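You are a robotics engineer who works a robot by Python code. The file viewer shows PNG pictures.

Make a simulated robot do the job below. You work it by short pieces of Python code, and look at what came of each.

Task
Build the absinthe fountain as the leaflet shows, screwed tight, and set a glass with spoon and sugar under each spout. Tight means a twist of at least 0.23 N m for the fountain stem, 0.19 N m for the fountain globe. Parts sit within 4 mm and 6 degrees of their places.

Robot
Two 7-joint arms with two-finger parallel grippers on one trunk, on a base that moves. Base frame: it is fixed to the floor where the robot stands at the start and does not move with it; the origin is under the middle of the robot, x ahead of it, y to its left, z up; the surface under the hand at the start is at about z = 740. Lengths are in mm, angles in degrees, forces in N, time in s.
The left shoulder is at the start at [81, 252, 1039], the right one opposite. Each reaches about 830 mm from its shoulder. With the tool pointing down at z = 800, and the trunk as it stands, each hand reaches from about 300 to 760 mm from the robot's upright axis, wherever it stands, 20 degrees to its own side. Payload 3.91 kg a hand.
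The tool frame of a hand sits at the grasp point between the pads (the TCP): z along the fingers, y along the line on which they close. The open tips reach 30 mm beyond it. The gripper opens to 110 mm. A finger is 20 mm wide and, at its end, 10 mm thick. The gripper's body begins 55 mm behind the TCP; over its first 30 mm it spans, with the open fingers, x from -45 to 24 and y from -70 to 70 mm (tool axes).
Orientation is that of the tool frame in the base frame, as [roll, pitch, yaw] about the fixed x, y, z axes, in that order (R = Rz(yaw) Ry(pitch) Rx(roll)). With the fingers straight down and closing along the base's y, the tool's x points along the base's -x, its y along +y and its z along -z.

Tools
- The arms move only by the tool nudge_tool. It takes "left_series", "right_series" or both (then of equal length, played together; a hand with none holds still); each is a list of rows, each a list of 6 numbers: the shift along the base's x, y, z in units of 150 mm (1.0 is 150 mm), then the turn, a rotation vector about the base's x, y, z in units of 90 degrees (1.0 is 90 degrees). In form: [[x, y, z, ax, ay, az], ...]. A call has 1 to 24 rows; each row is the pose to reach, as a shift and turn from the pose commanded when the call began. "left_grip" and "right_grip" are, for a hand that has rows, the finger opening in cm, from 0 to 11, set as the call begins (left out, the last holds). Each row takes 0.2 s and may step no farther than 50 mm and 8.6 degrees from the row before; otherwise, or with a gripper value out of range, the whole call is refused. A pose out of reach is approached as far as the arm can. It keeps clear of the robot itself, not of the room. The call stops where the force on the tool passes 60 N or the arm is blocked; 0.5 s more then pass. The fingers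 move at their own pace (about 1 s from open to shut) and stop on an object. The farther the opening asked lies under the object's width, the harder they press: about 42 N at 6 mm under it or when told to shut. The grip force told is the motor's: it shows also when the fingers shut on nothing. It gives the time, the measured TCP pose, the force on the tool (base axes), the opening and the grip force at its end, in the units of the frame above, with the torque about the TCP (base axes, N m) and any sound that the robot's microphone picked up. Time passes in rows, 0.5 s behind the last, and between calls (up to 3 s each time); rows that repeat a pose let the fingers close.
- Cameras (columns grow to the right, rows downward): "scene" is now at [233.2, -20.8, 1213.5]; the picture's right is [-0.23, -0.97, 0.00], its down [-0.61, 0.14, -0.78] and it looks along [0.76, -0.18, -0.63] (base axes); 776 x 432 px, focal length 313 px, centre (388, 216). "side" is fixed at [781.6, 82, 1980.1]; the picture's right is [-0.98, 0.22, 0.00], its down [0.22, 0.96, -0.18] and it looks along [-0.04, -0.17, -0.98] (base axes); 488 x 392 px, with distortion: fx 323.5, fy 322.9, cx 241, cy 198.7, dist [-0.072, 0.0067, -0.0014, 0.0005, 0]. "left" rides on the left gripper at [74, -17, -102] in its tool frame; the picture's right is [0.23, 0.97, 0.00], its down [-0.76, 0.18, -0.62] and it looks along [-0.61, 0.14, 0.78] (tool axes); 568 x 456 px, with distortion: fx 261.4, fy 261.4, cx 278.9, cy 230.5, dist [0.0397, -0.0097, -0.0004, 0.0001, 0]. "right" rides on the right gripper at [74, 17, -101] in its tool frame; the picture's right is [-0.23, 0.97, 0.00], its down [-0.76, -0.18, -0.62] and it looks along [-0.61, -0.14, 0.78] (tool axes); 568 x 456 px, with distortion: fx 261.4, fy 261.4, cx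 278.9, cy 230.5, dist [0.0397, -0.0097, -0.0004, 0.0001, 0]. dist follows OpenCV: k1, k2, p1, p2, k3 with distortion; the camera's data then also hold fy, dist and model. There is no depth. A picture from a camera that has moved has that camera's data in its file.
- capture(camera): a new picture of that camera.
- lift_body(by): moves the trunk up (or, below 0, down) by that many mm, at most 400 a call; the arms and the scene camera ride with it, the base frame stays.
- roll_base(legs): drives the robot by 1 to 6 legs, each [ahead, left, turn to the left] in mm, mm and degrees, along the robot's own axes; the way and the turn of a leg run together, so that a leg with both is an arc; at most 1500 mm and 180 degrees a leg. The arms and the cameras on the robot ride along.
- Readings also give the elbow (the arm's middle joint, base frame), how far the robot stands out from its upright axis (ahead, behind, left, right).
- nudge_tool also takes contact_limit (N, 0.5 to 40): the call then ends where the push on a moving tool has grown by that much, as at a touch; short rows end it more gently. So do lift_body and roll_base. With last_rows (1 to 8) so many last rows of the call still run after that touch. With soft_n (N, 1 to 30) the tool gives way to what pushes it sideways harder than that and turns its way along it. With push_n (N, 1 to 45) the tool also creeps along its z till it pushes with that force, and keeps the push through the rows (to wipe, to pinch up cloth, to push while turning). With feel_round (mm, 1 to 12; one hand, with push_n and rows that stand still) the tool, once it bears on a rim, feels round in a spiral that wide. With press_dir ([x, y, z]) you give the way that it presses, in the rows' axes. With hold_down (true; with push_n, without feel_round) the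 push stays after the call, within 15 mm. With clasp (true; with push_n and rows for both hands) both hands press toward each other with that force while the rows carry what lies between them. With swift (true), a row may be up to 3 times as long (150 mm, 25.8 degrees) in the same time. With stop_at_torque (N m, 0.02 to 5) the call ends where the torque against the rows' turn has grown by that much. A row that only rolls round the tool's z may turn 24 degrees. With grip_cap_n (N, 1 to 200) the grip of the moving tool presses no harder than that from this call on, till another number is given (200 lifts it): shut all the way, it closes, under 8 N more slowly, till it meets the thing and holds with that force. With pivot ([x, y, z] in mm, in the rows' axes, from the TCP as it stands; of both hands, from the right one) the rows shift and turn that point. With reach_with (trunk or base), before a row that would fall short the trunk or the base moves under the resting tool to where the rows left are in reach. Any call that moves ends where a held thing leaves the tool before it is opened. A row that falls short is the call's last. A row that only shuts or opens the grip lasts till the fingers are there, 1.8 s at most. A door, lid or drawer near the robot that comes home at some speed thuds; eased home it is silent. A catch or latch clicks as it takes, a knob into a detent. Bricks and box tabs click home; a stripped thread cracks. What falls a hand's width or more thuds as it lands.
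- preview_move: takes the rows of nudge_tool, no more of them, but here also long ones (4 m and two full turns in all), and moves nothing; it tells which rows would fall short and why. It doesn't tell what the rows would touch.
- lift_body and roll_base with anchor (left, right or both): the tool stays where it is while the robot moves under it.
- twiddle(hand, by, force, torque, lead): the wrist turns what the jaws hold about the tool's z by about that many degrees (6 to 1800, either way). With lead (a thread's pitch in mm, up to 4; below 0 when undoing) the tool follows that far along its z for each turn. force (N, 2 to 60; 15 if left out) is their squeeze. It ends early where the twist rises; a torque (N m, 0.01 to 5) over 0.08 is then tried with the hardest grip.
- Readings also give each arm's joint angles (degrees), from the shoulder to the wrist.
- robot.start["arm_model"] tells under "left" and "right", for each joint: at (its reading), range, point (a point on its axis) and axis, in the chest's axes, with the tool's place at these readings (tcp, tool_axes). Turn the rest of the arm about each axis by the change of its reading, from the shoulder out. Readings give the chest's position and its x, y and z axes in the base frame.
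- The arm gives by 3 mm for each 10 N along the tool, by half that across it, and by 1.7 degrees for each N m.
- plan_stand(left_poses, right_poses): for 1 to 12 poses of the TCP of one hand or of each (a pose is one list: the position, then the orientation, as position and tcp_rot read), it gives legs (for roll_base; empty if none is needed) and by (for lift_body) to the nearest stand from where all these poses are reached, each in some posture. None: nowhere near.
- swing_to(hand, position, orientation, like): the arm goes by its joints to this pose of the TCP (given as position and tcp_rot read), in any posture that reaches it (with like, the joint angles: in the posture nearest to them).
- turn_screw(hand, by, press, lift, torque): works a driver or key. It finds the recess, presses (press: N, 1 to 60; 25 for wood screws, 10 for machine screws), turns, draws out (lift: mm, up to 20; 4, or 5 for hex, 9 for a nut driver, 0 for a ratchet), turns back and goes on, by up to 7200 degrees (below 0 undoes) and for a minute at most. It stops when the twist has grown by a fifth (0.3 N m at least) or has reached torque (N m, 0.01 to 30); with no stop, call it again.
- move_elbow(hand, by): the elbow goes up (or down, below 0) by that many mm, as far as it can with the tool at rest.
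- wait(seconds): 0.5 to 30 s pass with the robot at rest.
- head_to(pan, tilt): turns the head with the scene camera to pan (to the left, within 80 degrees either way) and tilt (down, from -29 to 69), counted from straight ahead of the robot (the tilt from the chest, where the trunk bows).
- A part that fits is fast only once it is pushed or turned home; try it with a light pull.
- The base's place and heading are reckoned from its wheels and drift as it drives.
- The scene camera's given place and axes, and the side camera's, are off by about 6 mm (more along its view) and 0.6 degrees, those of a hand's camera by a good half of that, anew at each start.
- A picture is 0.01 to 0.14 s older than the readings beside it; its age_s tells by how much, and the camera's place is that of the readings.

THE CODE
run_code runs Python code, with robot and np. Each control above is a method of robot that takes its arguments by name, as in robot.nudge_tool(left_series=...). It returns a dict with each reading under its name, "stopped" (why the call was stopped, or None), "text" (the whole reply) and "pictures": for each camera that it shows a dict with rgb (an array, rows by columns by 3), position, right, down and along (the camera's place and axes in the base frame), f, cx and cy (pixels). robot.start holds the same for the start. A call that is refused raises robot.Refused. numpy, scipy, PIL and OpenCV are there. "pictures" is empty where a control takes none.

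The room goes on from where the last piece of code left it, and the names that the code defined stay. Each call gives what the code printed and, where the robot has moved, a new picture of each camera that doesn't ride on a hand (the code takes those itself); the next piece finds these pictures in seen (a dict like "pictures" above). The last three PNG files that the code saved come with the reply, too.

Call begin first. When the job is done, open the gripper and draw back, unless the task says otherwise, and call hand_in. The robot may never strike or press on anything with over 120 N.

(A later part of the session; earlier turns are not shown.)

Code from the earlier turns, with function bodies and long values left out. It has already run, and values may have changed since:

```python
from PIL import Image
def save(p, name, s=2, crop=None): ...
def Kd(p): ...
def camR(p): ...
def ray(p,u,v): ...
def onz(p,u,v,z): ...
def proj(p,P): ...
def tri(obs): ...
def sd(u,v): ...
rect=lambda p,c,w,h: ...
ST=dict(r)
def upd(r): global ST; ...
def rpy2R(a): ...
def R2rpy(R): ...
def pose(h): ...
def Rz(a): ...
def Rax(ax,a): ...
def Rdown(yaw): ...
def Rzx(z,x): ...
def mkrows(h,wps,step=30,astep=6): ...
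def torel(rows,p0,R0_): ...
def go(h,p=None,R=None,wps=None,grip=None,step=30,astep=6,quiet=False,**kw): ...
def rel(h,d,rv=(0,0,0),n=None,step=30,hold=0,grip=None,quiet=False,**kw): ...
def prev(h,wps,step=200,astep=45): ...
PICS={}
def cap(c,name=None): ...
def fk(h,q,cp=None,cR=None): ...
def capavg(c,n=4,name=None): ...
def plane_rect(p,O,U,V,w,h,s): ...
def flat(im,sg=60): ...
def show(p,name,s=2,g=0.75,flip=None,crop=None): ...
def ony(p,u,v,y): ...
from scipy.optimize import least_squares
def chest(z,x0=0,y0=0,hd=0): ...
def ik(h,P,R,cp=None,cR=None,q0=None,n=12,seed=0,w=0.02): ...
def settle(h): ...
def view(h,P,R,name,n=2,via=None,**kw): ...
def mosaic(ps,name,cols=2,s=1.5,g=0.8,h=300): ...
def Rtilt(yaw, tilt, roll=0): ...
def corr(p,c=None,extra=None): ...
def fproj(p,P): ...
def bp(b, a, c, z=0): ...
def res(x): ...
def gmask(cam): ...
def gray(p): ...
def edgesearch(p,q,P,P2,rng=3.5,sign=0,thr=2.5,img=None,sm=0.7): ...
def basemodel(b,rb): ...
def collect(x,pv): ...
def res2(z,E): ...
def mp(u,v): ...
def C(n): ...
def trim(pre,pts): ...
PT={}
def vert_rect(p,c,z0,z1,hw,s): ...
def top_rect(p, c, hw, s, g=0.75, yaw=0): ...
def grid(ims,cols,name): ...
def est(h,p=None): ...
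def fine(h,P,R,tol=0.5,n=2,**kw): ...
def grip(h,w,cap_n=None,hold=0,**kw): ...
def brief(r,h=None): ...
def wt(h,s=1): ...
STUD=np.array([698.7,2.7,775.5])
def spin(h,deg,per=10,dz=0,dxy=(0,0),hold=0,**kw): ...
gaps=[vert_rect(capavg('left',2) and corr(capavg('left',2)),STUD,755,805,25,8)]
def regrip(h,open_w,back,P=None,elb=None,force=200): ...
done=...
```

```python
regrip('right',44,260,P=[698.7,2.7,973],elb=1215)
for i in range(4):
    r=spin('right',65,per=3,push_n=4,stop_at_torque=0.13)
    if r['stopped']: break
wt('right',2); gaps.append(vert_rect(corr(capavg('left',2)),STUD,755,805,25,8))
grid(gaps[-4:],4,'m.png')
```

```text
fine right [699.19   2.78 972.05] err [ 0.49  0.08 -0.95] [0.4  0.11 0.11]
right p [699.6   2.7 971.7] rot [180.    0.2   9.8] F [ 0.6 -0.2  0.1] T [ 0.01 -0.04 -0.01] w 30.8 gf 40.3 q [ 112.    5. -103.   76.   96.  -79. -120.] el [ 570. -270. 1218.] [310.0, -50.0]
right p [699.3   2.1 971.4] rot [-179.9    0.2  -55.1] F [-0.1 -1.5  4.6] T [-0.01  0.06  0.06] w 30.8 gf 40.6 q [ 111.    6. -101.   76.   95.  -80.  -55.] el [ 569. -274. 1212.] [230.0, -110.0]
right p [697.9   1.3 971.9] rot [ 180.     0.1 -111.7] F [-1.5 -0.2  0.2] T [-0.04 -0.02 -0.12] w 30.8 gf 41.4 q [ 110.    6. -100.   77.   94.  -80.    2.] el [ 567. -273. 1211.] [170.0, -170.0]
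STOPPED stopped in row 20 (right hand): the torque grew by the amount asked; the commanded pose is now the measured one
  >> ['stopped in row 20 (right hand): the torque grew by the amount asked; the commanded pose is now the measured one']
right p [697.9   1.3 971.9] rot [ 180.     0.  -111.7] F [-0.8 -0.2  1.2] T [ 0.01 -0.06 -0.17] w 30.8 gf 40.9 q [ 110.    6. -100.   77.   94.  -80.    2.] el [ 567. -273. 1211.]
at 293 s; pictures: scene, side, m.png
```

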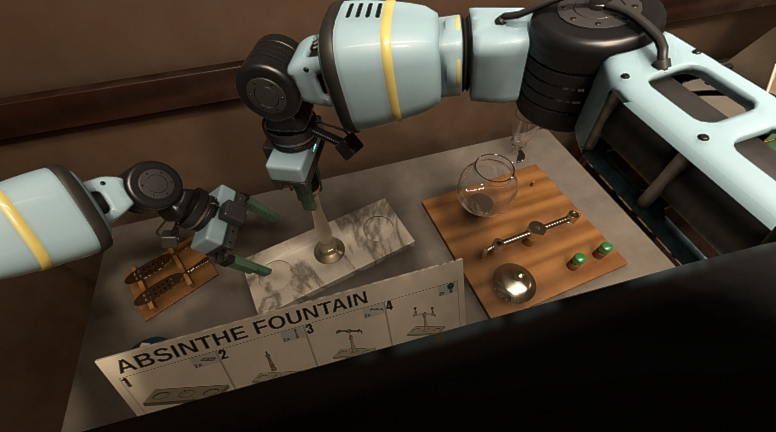

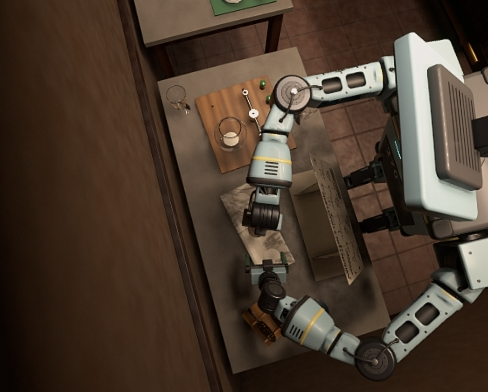

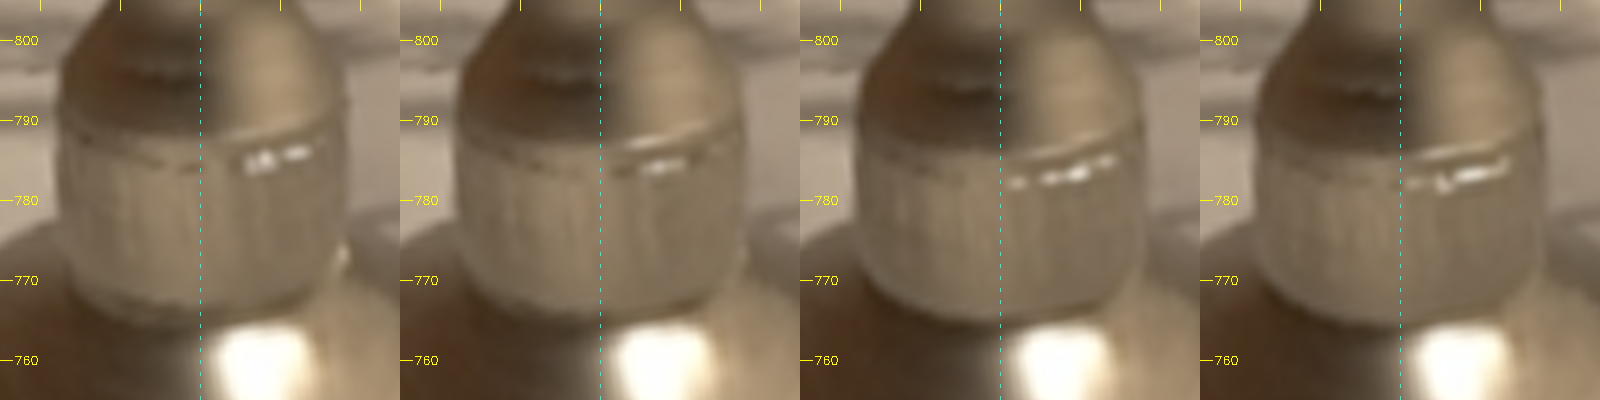

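```python
def tq(h,n=3):
    T=[];F=[]
    for i in range(n):
        r=upd(robot.wait(seconds=0.5)); T.append(r[h+'_ft_torque']);F.append(r[h+'_wrist_force'])
    return np.mean(T,0),np.mean(F,0)
def tighten(h,target,step=1.5,maxn=20):
    for i in range(maxn):
        r=spin(h,step,per=step/2,hold=1,quiet=True); T,F=tq(h,2)
        print(i,'yaw',ST[h+'_tcp_rot'][2],'T',T,'Tend',r[h+'_ft_torque'][2],'F',F,[l for l in r['text'].split('\n') if 'sound' in l or 'heard' in l])
        if T[2]>=target or r['stopped']: break
tighten('right',0.33,maxn=12)
```

```text
0 yaw -112.6 T [ 0.03 -0.01  0.18] Tend 0.15 F [ 0.35 -0.7   0.35] []
1 yaw -114.1 T [ 0.02 -0.01  0.21] Tend 0.24 F [-2.85 -0.45  0.05] []
2 yaw -115.5 T [0.01 0.01 0.23] Tend 0.23 F [-2.75 -0.75  0.  ] []
3 yaw -117.2 T [0.   0.01 0.27] Tend 0.29 F [-2.5  -0.15  0.  ] []
4 yaw -118.6 T [0.   0.02 0.27] Tend 0.29 F [ 0.2  -0.6   0.15] []
5 yaw -119.8 T [0.   0.04 0.33] Tend 0.33 F [ 0.8   0.   -0.05] []
6 yaw -121.5 T [-0.01 -0.02  0.35] Tend 0.3 F [ 0.15 -0.1   0.25] []
at 305 s; pictures: scene, side
```

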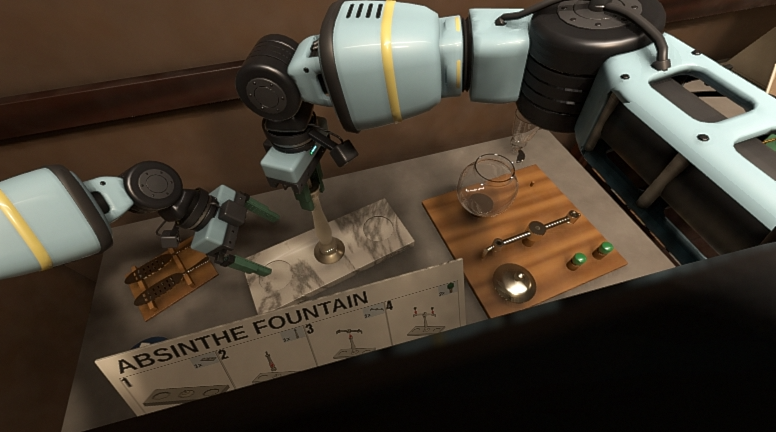

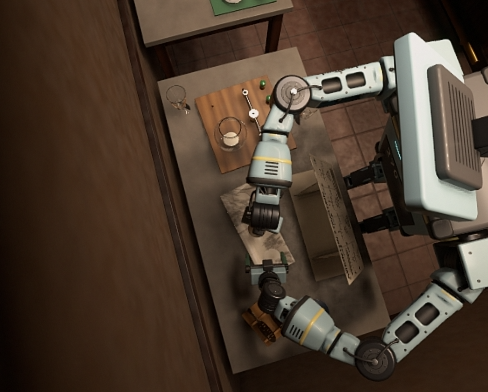

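```python
print(tq('right',4))
grip('right',60,hold=3)
rel('right',[0,0,65],step=15)
a=view('right',[698.7,2.7,1040],Rdown(60),'Rt0')
b=capavg('left',2,'Ls9')
d=np.abs(b['rgb'].astype(int)-PICS['Ls2']['rgb']).clip(0,60)*4
Image.fromarray(np.hstack([b['rgb'],d.astype(np.uint8)])).save('d.png')
grid([top_rect(C('Rt0'),STUD+[0,0,199],40,6),top_rect(C('Rt0'),STUD+[0,0,241],40,6)],2,'m.png')
```

```text
(array([-0.03,  0.  ,  0.31]), array([ 0.43,  0.35, -0.15]))
right p [697.7   1.4 971.9] rot [-180.     0.2 -122.1] F [0.6 0.3 0.6] T [0. 0. 0.] w 59.8 gf 0.0 q [ 110.    6. -100.   77.   94.  -81.   13.] el [ 569. -277. 1209.] [160.0, -180.0]
right p [ 698.5    0.8 1037.3] rot [-180.     0.2 -122.1] F [-0.2  0.4  0.1] T [-0.01 -0.04  0.02] w 59.8 gf 0.2 q [116.   6. -96.  77.  98. -86.  12.] el [ 565. -277. 1245.] [160.0, -180.0]
right p [ 699.9    4.3 1039.3] rot [ 180.     0.  -120.1] F [ 0.2 -0.3 -0.1] T [ 0.    0.01 -0.02] w 59.8 gf 0.0 q [116.   6. -96.  77.  98. -86.  10.] el [ 567. -274. 1243.] [160.0, -180.0]
at 310 s; pictures: scene, side, d.png, m.png
```

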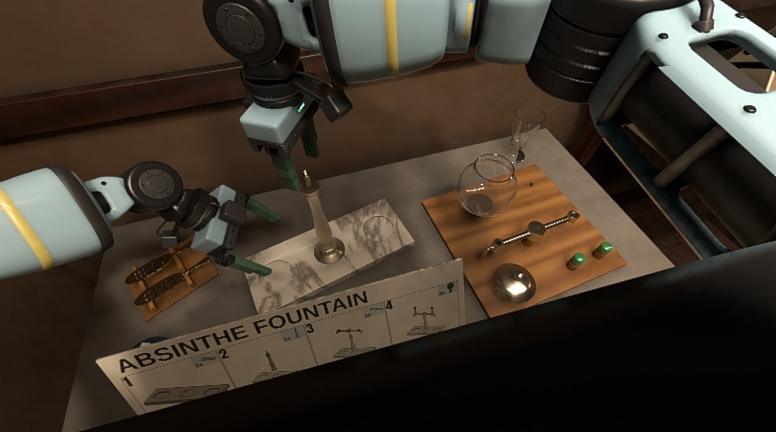

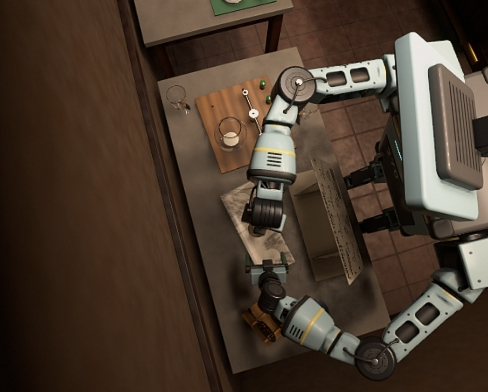

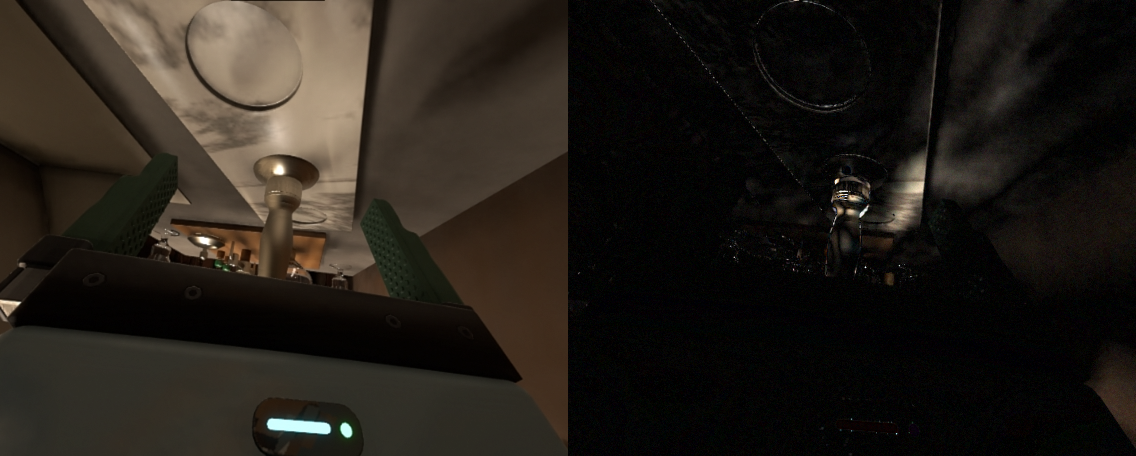

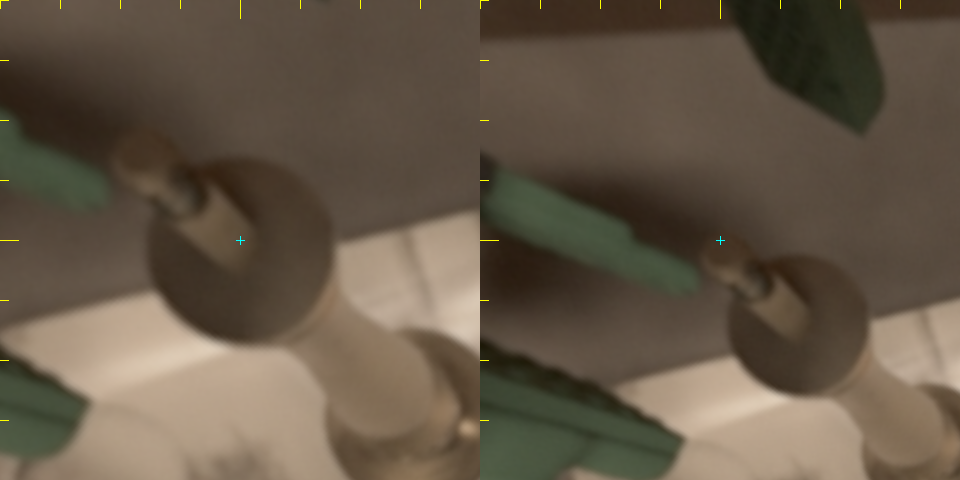

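```python
go('right',wps=[([698,0,1090],None),([640,-300,1080],Rdown(20))],step=35,astep=7)
a=view('right',[615,-430,900],Rdown(7),'Ra0',via=[([611,-430,1000],Rdown(7))])
b=view('left',[700,70,1050],Rtilt(-100,25),'Lt0',via=[([700,130,1000],Rtilt(-100,35))])
c=view('left',[665,30,1075],Rtilt(-40,10),'Lt1')
grid([vert_rect(C(n),STUD,940,1030,30,8) for n in ['Lt0','Lt1','Rt0']],3,'m.png'); show(a,'r.png')
```

```text
right p [ 637.7 -299.4 1079.2] rot [ 179.9   -0.1 -159.8] F [0.2 0.4 0.1] T [ 0.   -0.01  0.  ] w 59.8 gf 0.1 q [124.  57. -98. 112. 100. -91.  34.] el [ 435. -536. 1255.] [140.0, -200.0]
right p [ 616.4 -431.3  899.7] rot [ 179.9   -0.4 -172.9] F [ 0.6 -0.4 -0.1] T [0.   0.03 0.04] w 59.8 gf 0.1 q [ 108.   72. -109.  107.   84.  -71.   29.] el [ 369. -580. 1194.] [140.0, -200.0]
left p [ 699.    70.5 1050.8] rot [-179.7   25.1   80.3] F [-0.6 -0.2  0.3] T [ 0.01 -0.01 -0.02] w 110.0 gf 0.1 q [ 119.   33. -102.   92.  117.  -66.  -47.] el [ 524.  393. 1254.] [130.0, -250.0]
left p [ 665.4   29.6 1074.8] rot [179.9  10.2 140. ] F [-0.6  0.3  0.4] T [-0.02 -0.02  0.  ] w 110.0 gf 0.0 q [ 137.   21. -114.  102.  108.  -64.   35.] el [ 522.  326. 1344.] [210.0, -160.0]
at 320 s; pictures: scene, side, m.png, r.png
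```

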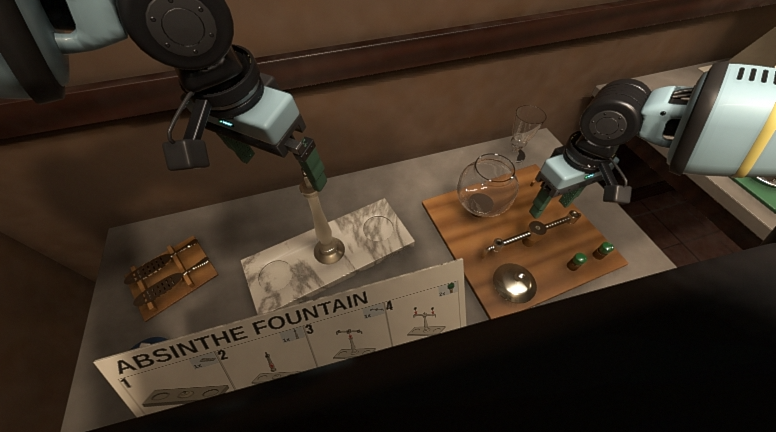

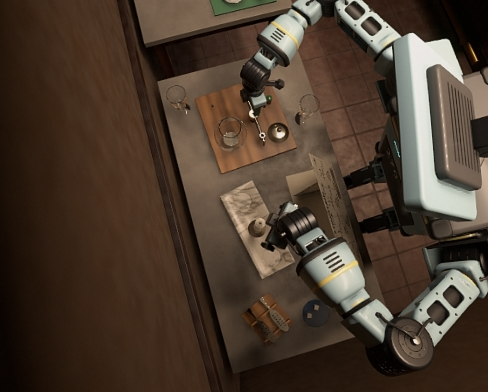

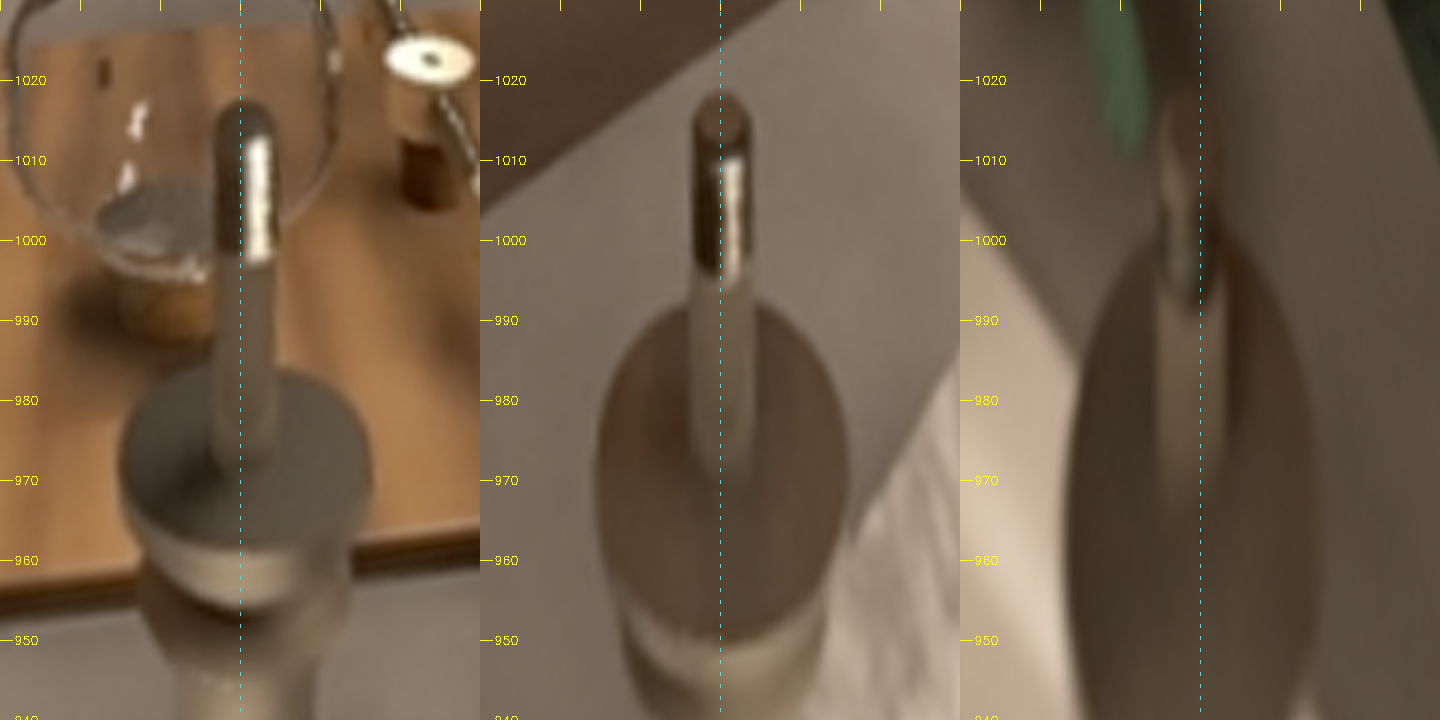

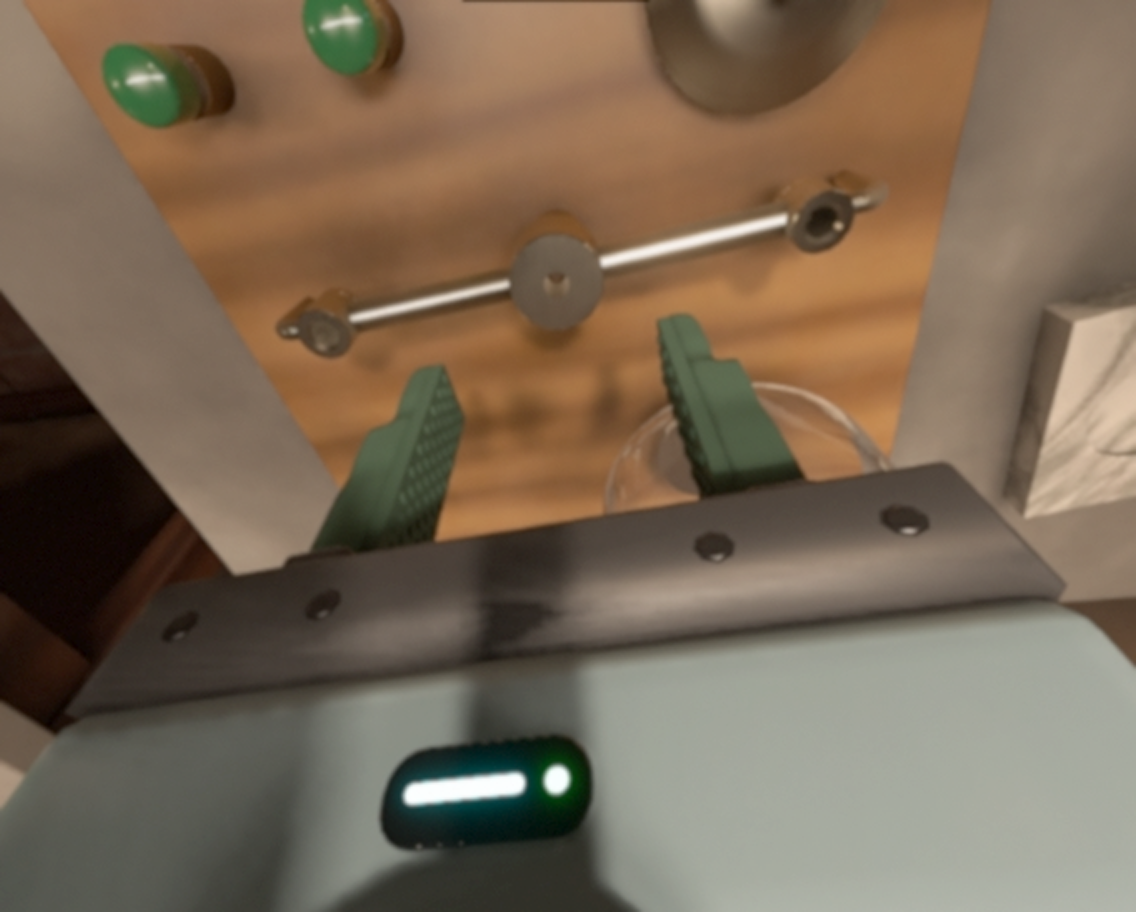

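```python
go('left',wps=[([650,250,1120],Rdown(-40))],step=35,astep=7)
def circfit(obs,x0,fix=None):
    # obs: list of (cam, [(u,v)...]); horizontal circle x,y,z,r
    def f(x):
        o=[]
        for p,pts in obs:
            for u,v in pts:
                P=onz(p,u,v,x[2]); o.append(np.hypot(*(P[:2]-x[:2]))-x[3])
        if fix is not None: o.append((x[fix[0]]-fix[1])*5)
        return o
    s=least_squares(f,x0); return s.x,np.abs(s.fun).max()
view('right',[690,-400,990],Rdown(7),'Rg0',via=[([615,-430,990],Rdown(7))],grip=110)
view('right',[720,-400,990],Rdown(97),'Rg1')
view('right',[715,-340,990],Rdown(-70),'Rg2')
G0=np.array([721,-370,875])
grid([top_rect(C(n),G0,75,3.5) for n in ['Rp0','Rg0','Rg1','Rg2','Rp4','Lt0']],3,'m.png')
```

```text
left p [ 648.9  248.7 1121.9] rot [-179.9   -0.1  140. ] F [-0.5 -0.4  0.6] T [ 0.   -0.01  0.02] w 110.0 gf 0.1 q [ 147.   49. -120.  107.  113.  -83.   10.] el [ 434.  467. 1333.] [180.0, -170.0]
right p [ 690.2 -399.7  990.8] rot [-179.9    0.1 -173.2] F [-0.1 -0.7 -0.3] T [0.02 0.   0.02] w 110.0 gf 0.1 q [ 117.   61. -104.   96.   93.  -82.   28.] el [ 422. -544. 1220.] [140.0, -200.0]
right p [ 720.8 -399.4  990.6] rot [179.9   0.1 -82.8] F [-0.7 -0.2  0.5] T [ 0.   -0.04 -0.02] w 110.0 gf 0.1 q [ 114.   56. -102.   88.   94.  -82.  -66.] el [ 444. -532. 1219.] [240.0, -100.0]
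right p [ 714.3 -341.3  991. ] rot [-179.9   -0.2  109.9] F [-0.2  1.   0.2] T [-0.01 -0.02 -0.01] w 110.0 gf 0.0 q [ 116.   52. -105.   93.   94.  -81.  110.] el [ 462. -514. 1227.] [60.0, -280.0]
at 333 s; pictures: scene, side, m.png
```

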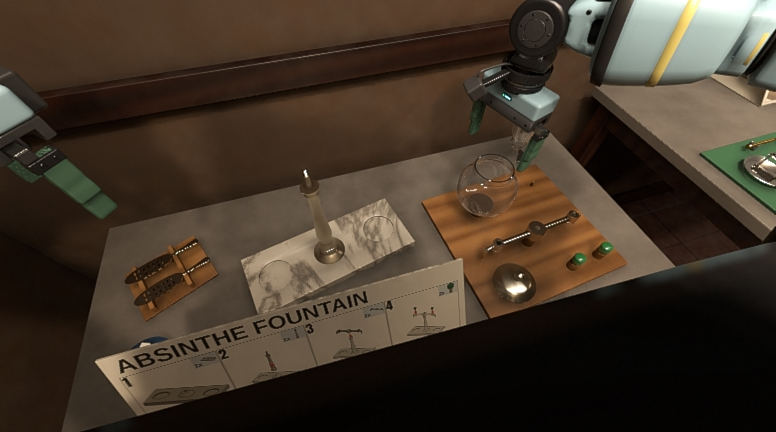

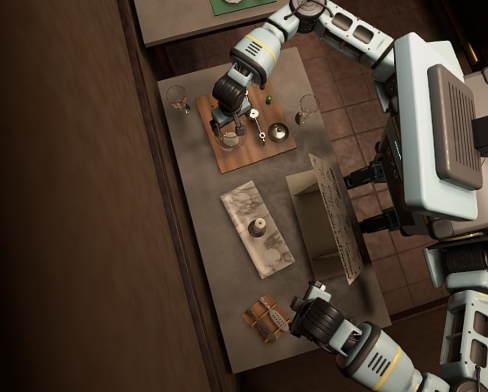

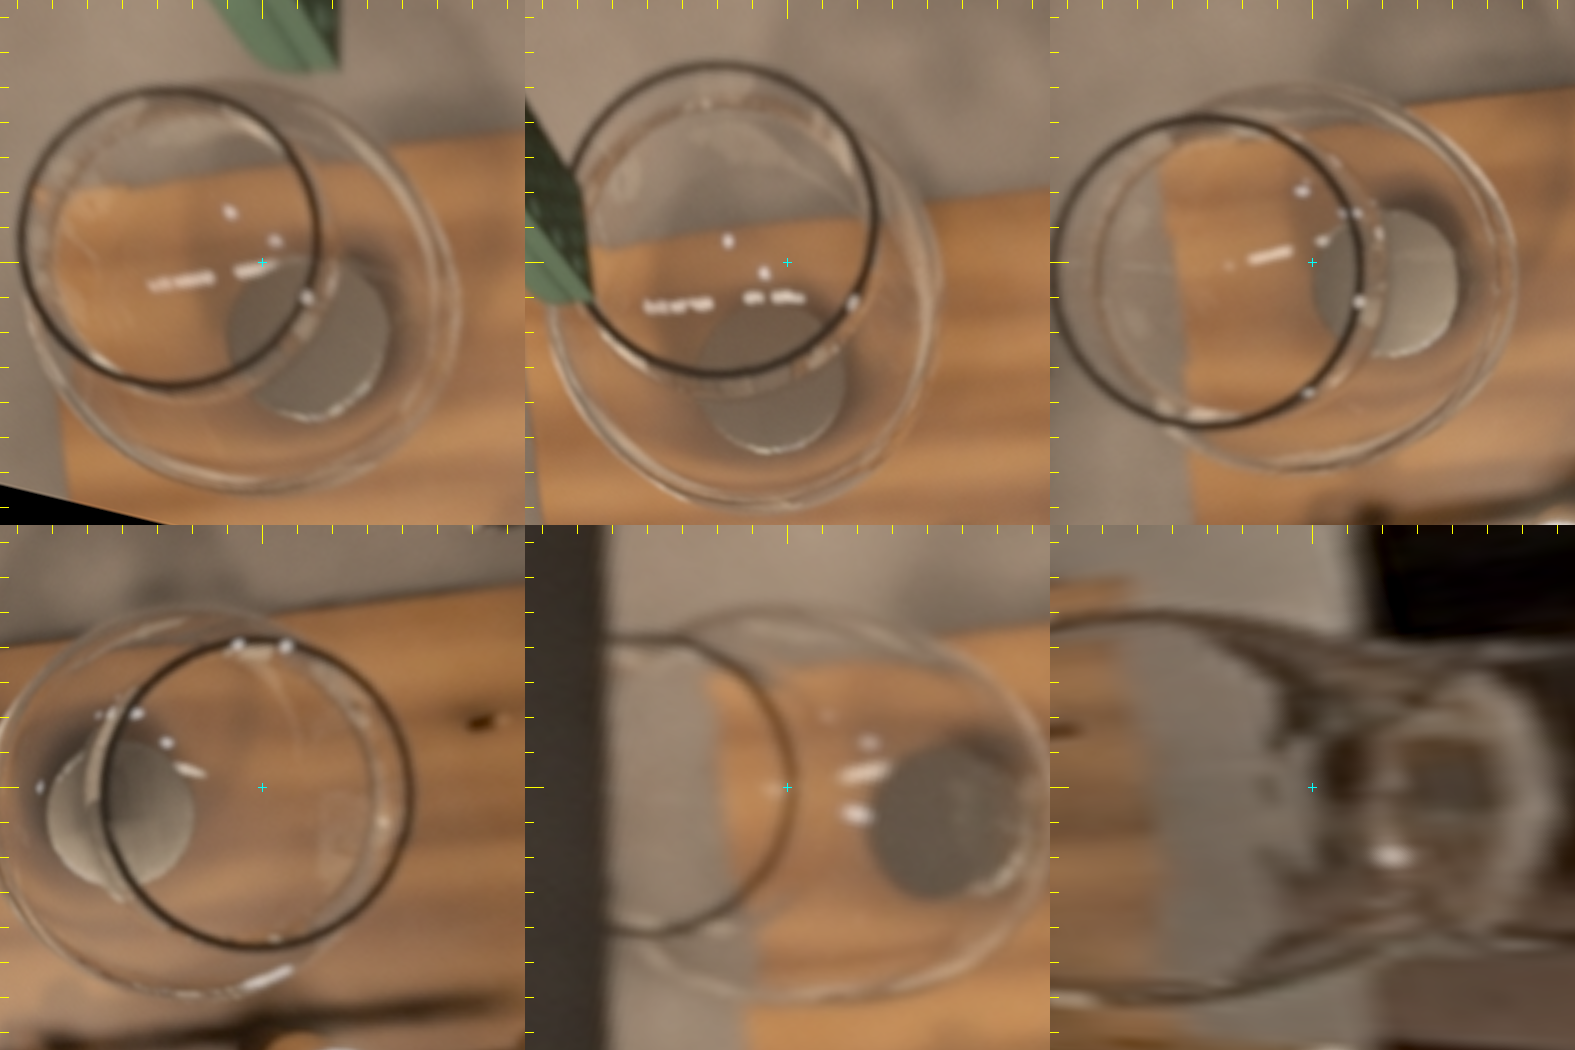

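```python
def rect2w(c,hw,s,u,v,yaw=0):
    hw=np.broadcast_to(hw,2); U=Rz(yaw)@np.array([0,-1,0.]);V=Rz(yaw)@np.array([-1,0,0.])
    return np.array(c)+U*(u/s-hw[0])+V*(v/s-hw[1])
def trirect(c,hw,s,obs,yaw=0):
    return tri([(C(n),*fproj(C(n),rect2w(c,hw,s,u,v,yaw))[0]) for n,u,v in obs])
GL,e=trirect(G0,75,3.5,[('Rp0',170,238),('Rg0',196,220),('Rg1',157.5,272),('Rg2',258,267.5)]); print(GL,e)
print('r',44*(C('Rg1')['position'][2]-GL[2])/(C('Rg1')['position'][2]-875))
print(trirect(G0,75,3.5,[('Rp0',308,339),('Rg0',247,378),('Rg1',336,283),('Rg2',120,289)]))
grid([vert_rect(C(n),GL,740,920,80,3.3) for n in ['Lt0','Lb7','Rbody','S2','Sparts','Rp2']],3,'m.png')
grid([top_rect(C(n),PT['hub'],(130,25),6,yaw=7.1) for n in ['Ra0','Rp1','Rp2','Rs0','Rs1']],1,'m2.png')
```

```text
[ 718.13 -355.98  902.91] [1.2, 0.3, 1.3, 0.4]
r 38.43688249725364
(array([ 717.75, -355.85,  783.96]), [1.4, 0.3, 0.8, 1.1])
at 333 s; pictures: m.png, m2.png
```

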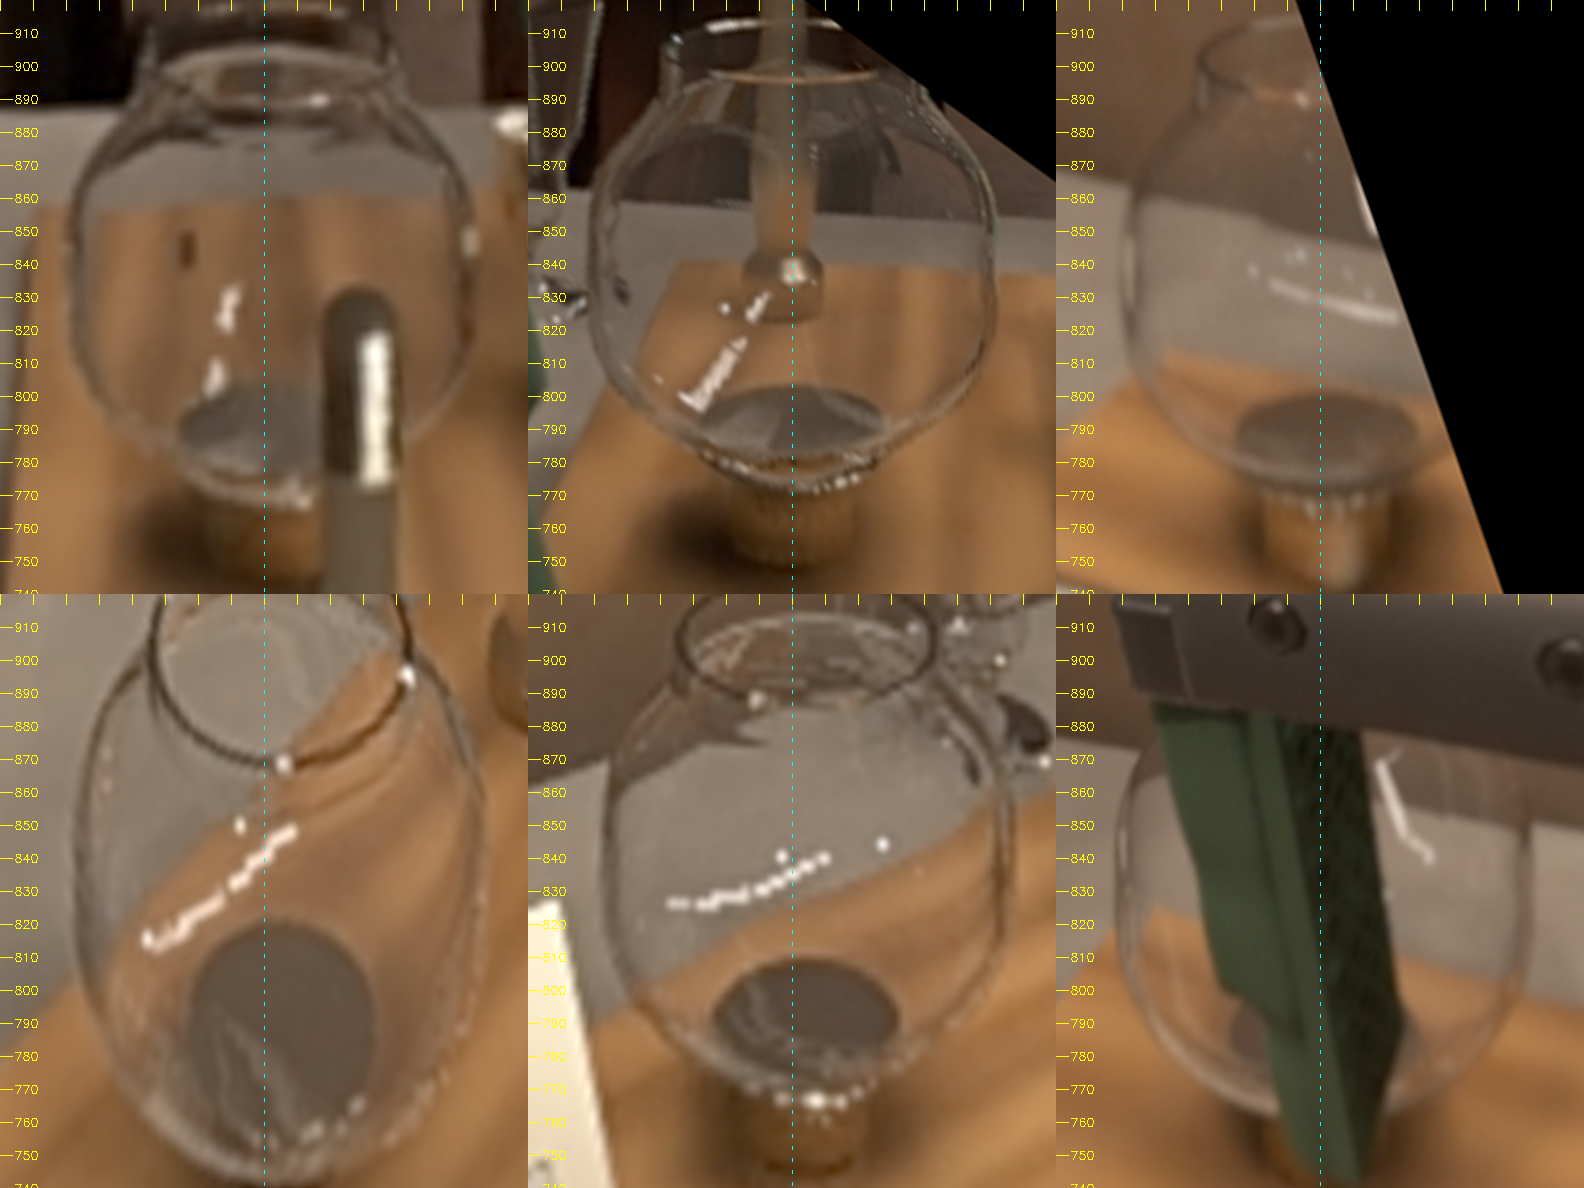

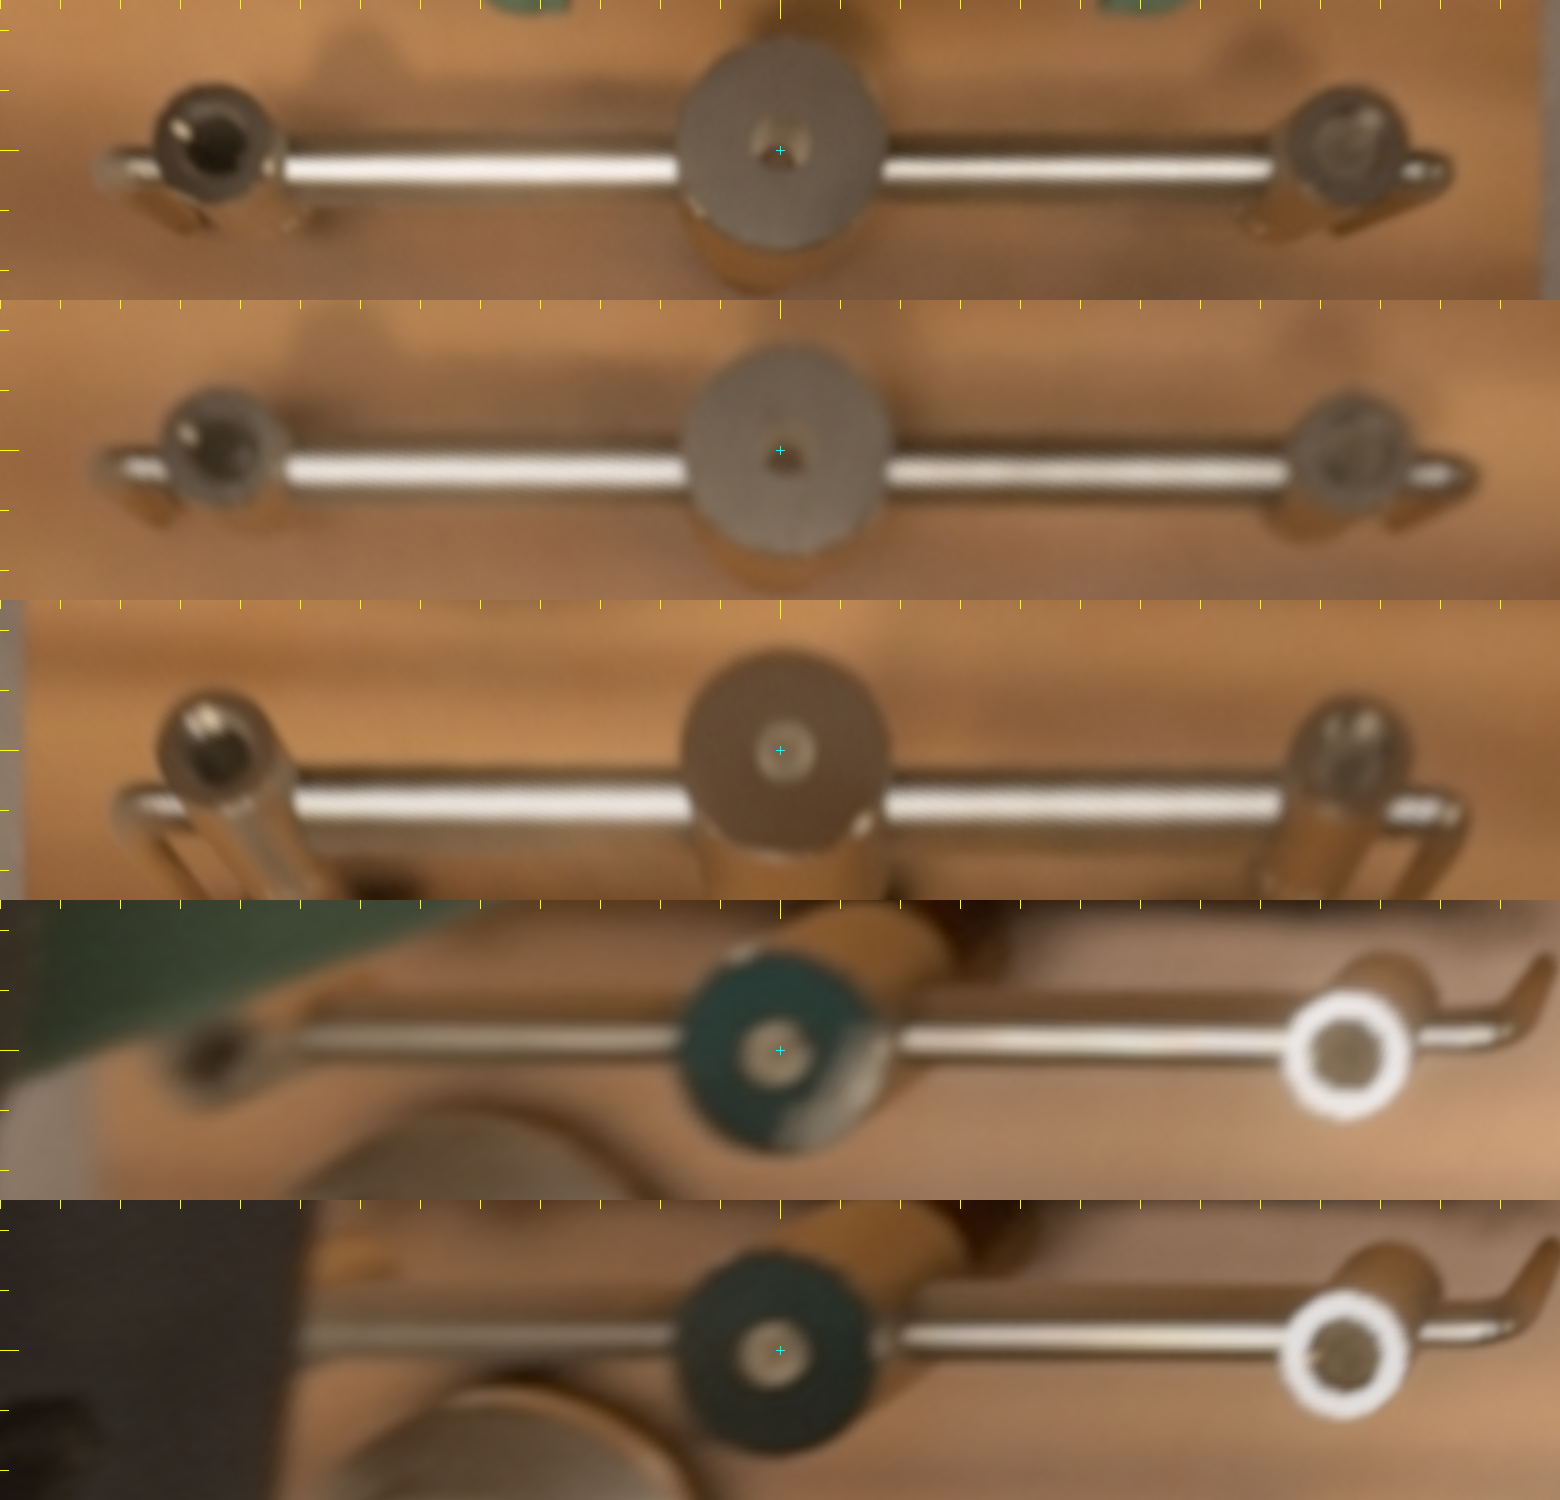

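```python
HUB=np.array([611.3,-429.7,812.3]); AY=6.9
go('right',wps=[([640,-410,1000],Rdown(AY-90)),([HUB[0],HUB[1],960],Rdown(AY-90))],grip=52)
a=view('right',[HUB[0],HUB[1],880],Rdown(AY-90),'Ra1')
grid([top_rect(C('Ra1'),HUB,(130,25),6,yaw=AY)],1,'m.png'); show(a,'r.png')
```

```text
right p [ 611.6 -428.9  959.5] rot [-180.     0.2   97. ] F [-0.5  0.5 -0.4] T [-0.02  0.02  0.02] w 52.1 gf 0.1 q [ 114.   75. -106.  111.   87.  -79.  120.] el [ 354. -583. 1208.] [50.0, -290.0]
right p [ 611.7 -429.8  879.1] rot [-179.9   -0.2   97. ] F [-0.8  0.2  0. ] T [-0.02  0.   -0.02] w 52.1 gf 0.0 q [ 107.   71. -112.  106.   83.  -68.  120.] el [ 368. -575. 1191.] [50.0, -290.0]
at 336 s; pictures: scene, side, m.png, r.png
```

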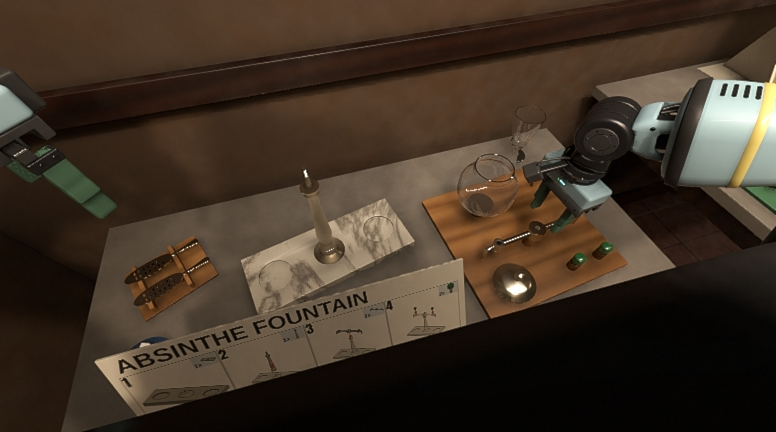

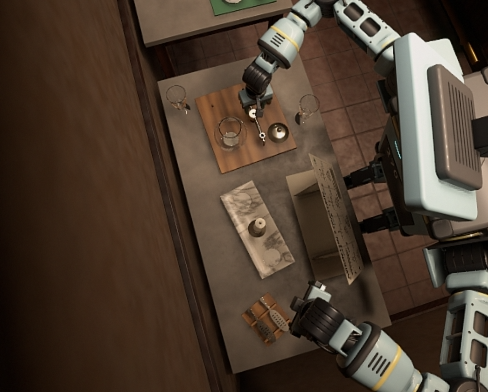

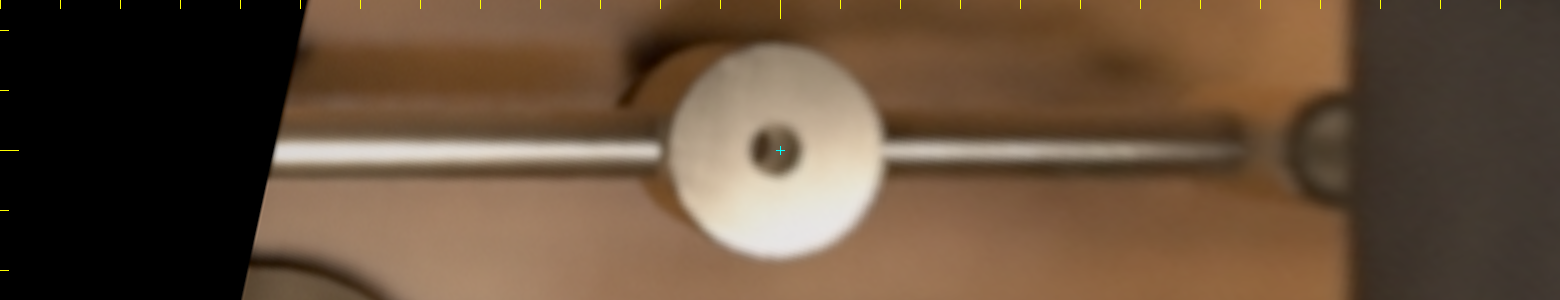

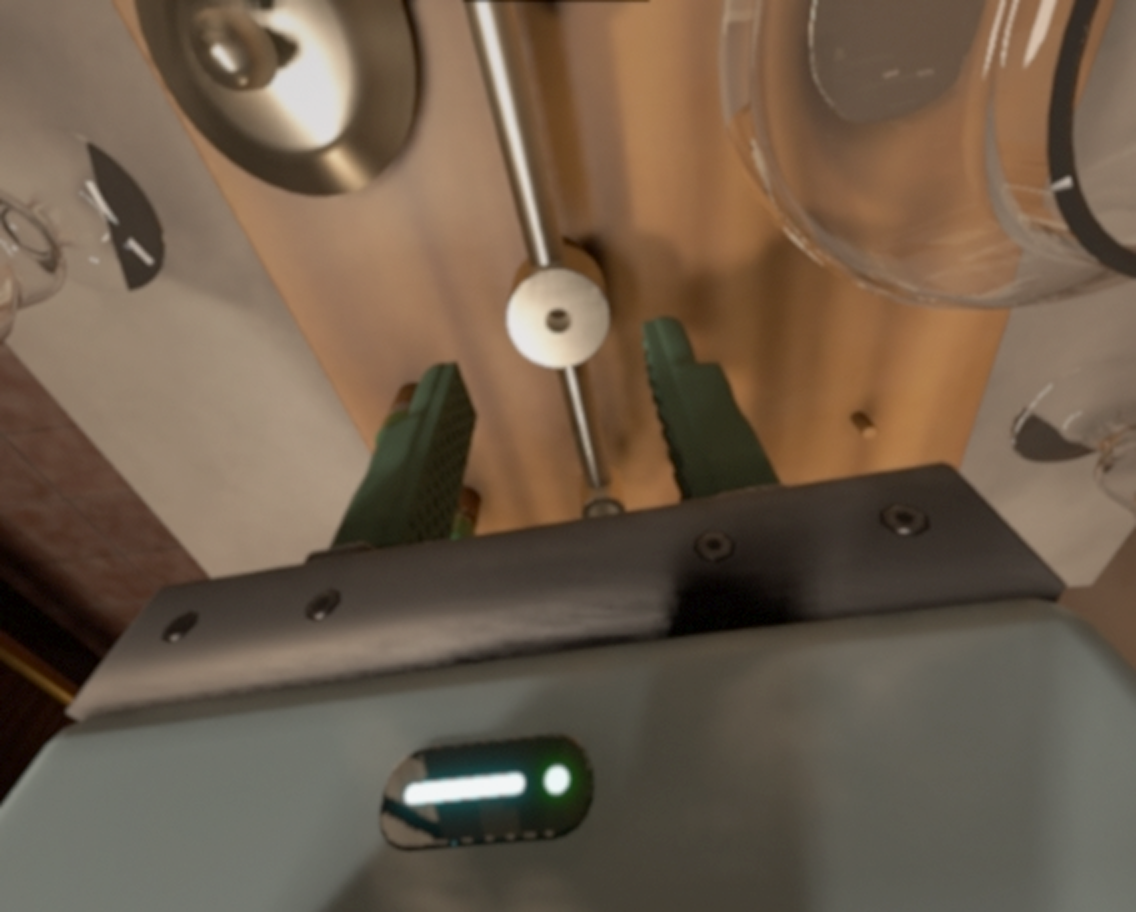

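```python
HUB=np.array([611.3,-429.5,812.3])
r=go('right',[HUB[0],HUB[1],821],Rdown(AY-90),step=5,contact_limit=4)
if not r['stopped']:
    fine('right',[HUB[0],HUB[1],821],Rdown(AY-90))
    grip('right',0,cap_n=12,hold=5); grip('right',0,cap_n=200,hold=2)
    a=capavg('right',2,'Ra2'); show(a,'r.png')
    Pg,Rg=est('right'); print(Rg.T@(HUB-Pg))
```

```text
right p [ 611.  -429.2  822. ] rot [-179.8   -0.3   97. ] F [ 0.3 -0.7  0. ] T [ 0.02  0.02 -0.01] w 52.1 gf 0.1 q [ 102.   67. -116.  102.   80.  -59.  120.] el [ 384. -568. 1171.] [50.0, -290.0]
fine right [ 611.24 -428.83  820.82] err [-0.06  0.67 -0.18] [0.3  0.15 0.14]
right p [ 611.4 -429.3  821.1] rot [180.   -0.3  97.1] F [ 0.4 -0.3 -0.3] T [-0.04  0.04 -0.01] w 34.4 gf 11.1 q [ 102.   67. -116.  101.   80.  -59.  120.] el [ 388. -567. 1173.] [50.0, -290.0]
right p [ 611.4 -429.3  821.1] rot [180.   -0.3  97.1] F [-0.6 -0.4 -0.5] T [-0.02  0.    0.03] w 33.7 gf 41.6 q [ 102.   67. -116.  101.   80.  -59.  120.] el [ 388. -567. 1173.] [50.0, -290.0]
[-0.69  0.04  8.5 ]
at 343 s; pictures: scene, side, r.png
```

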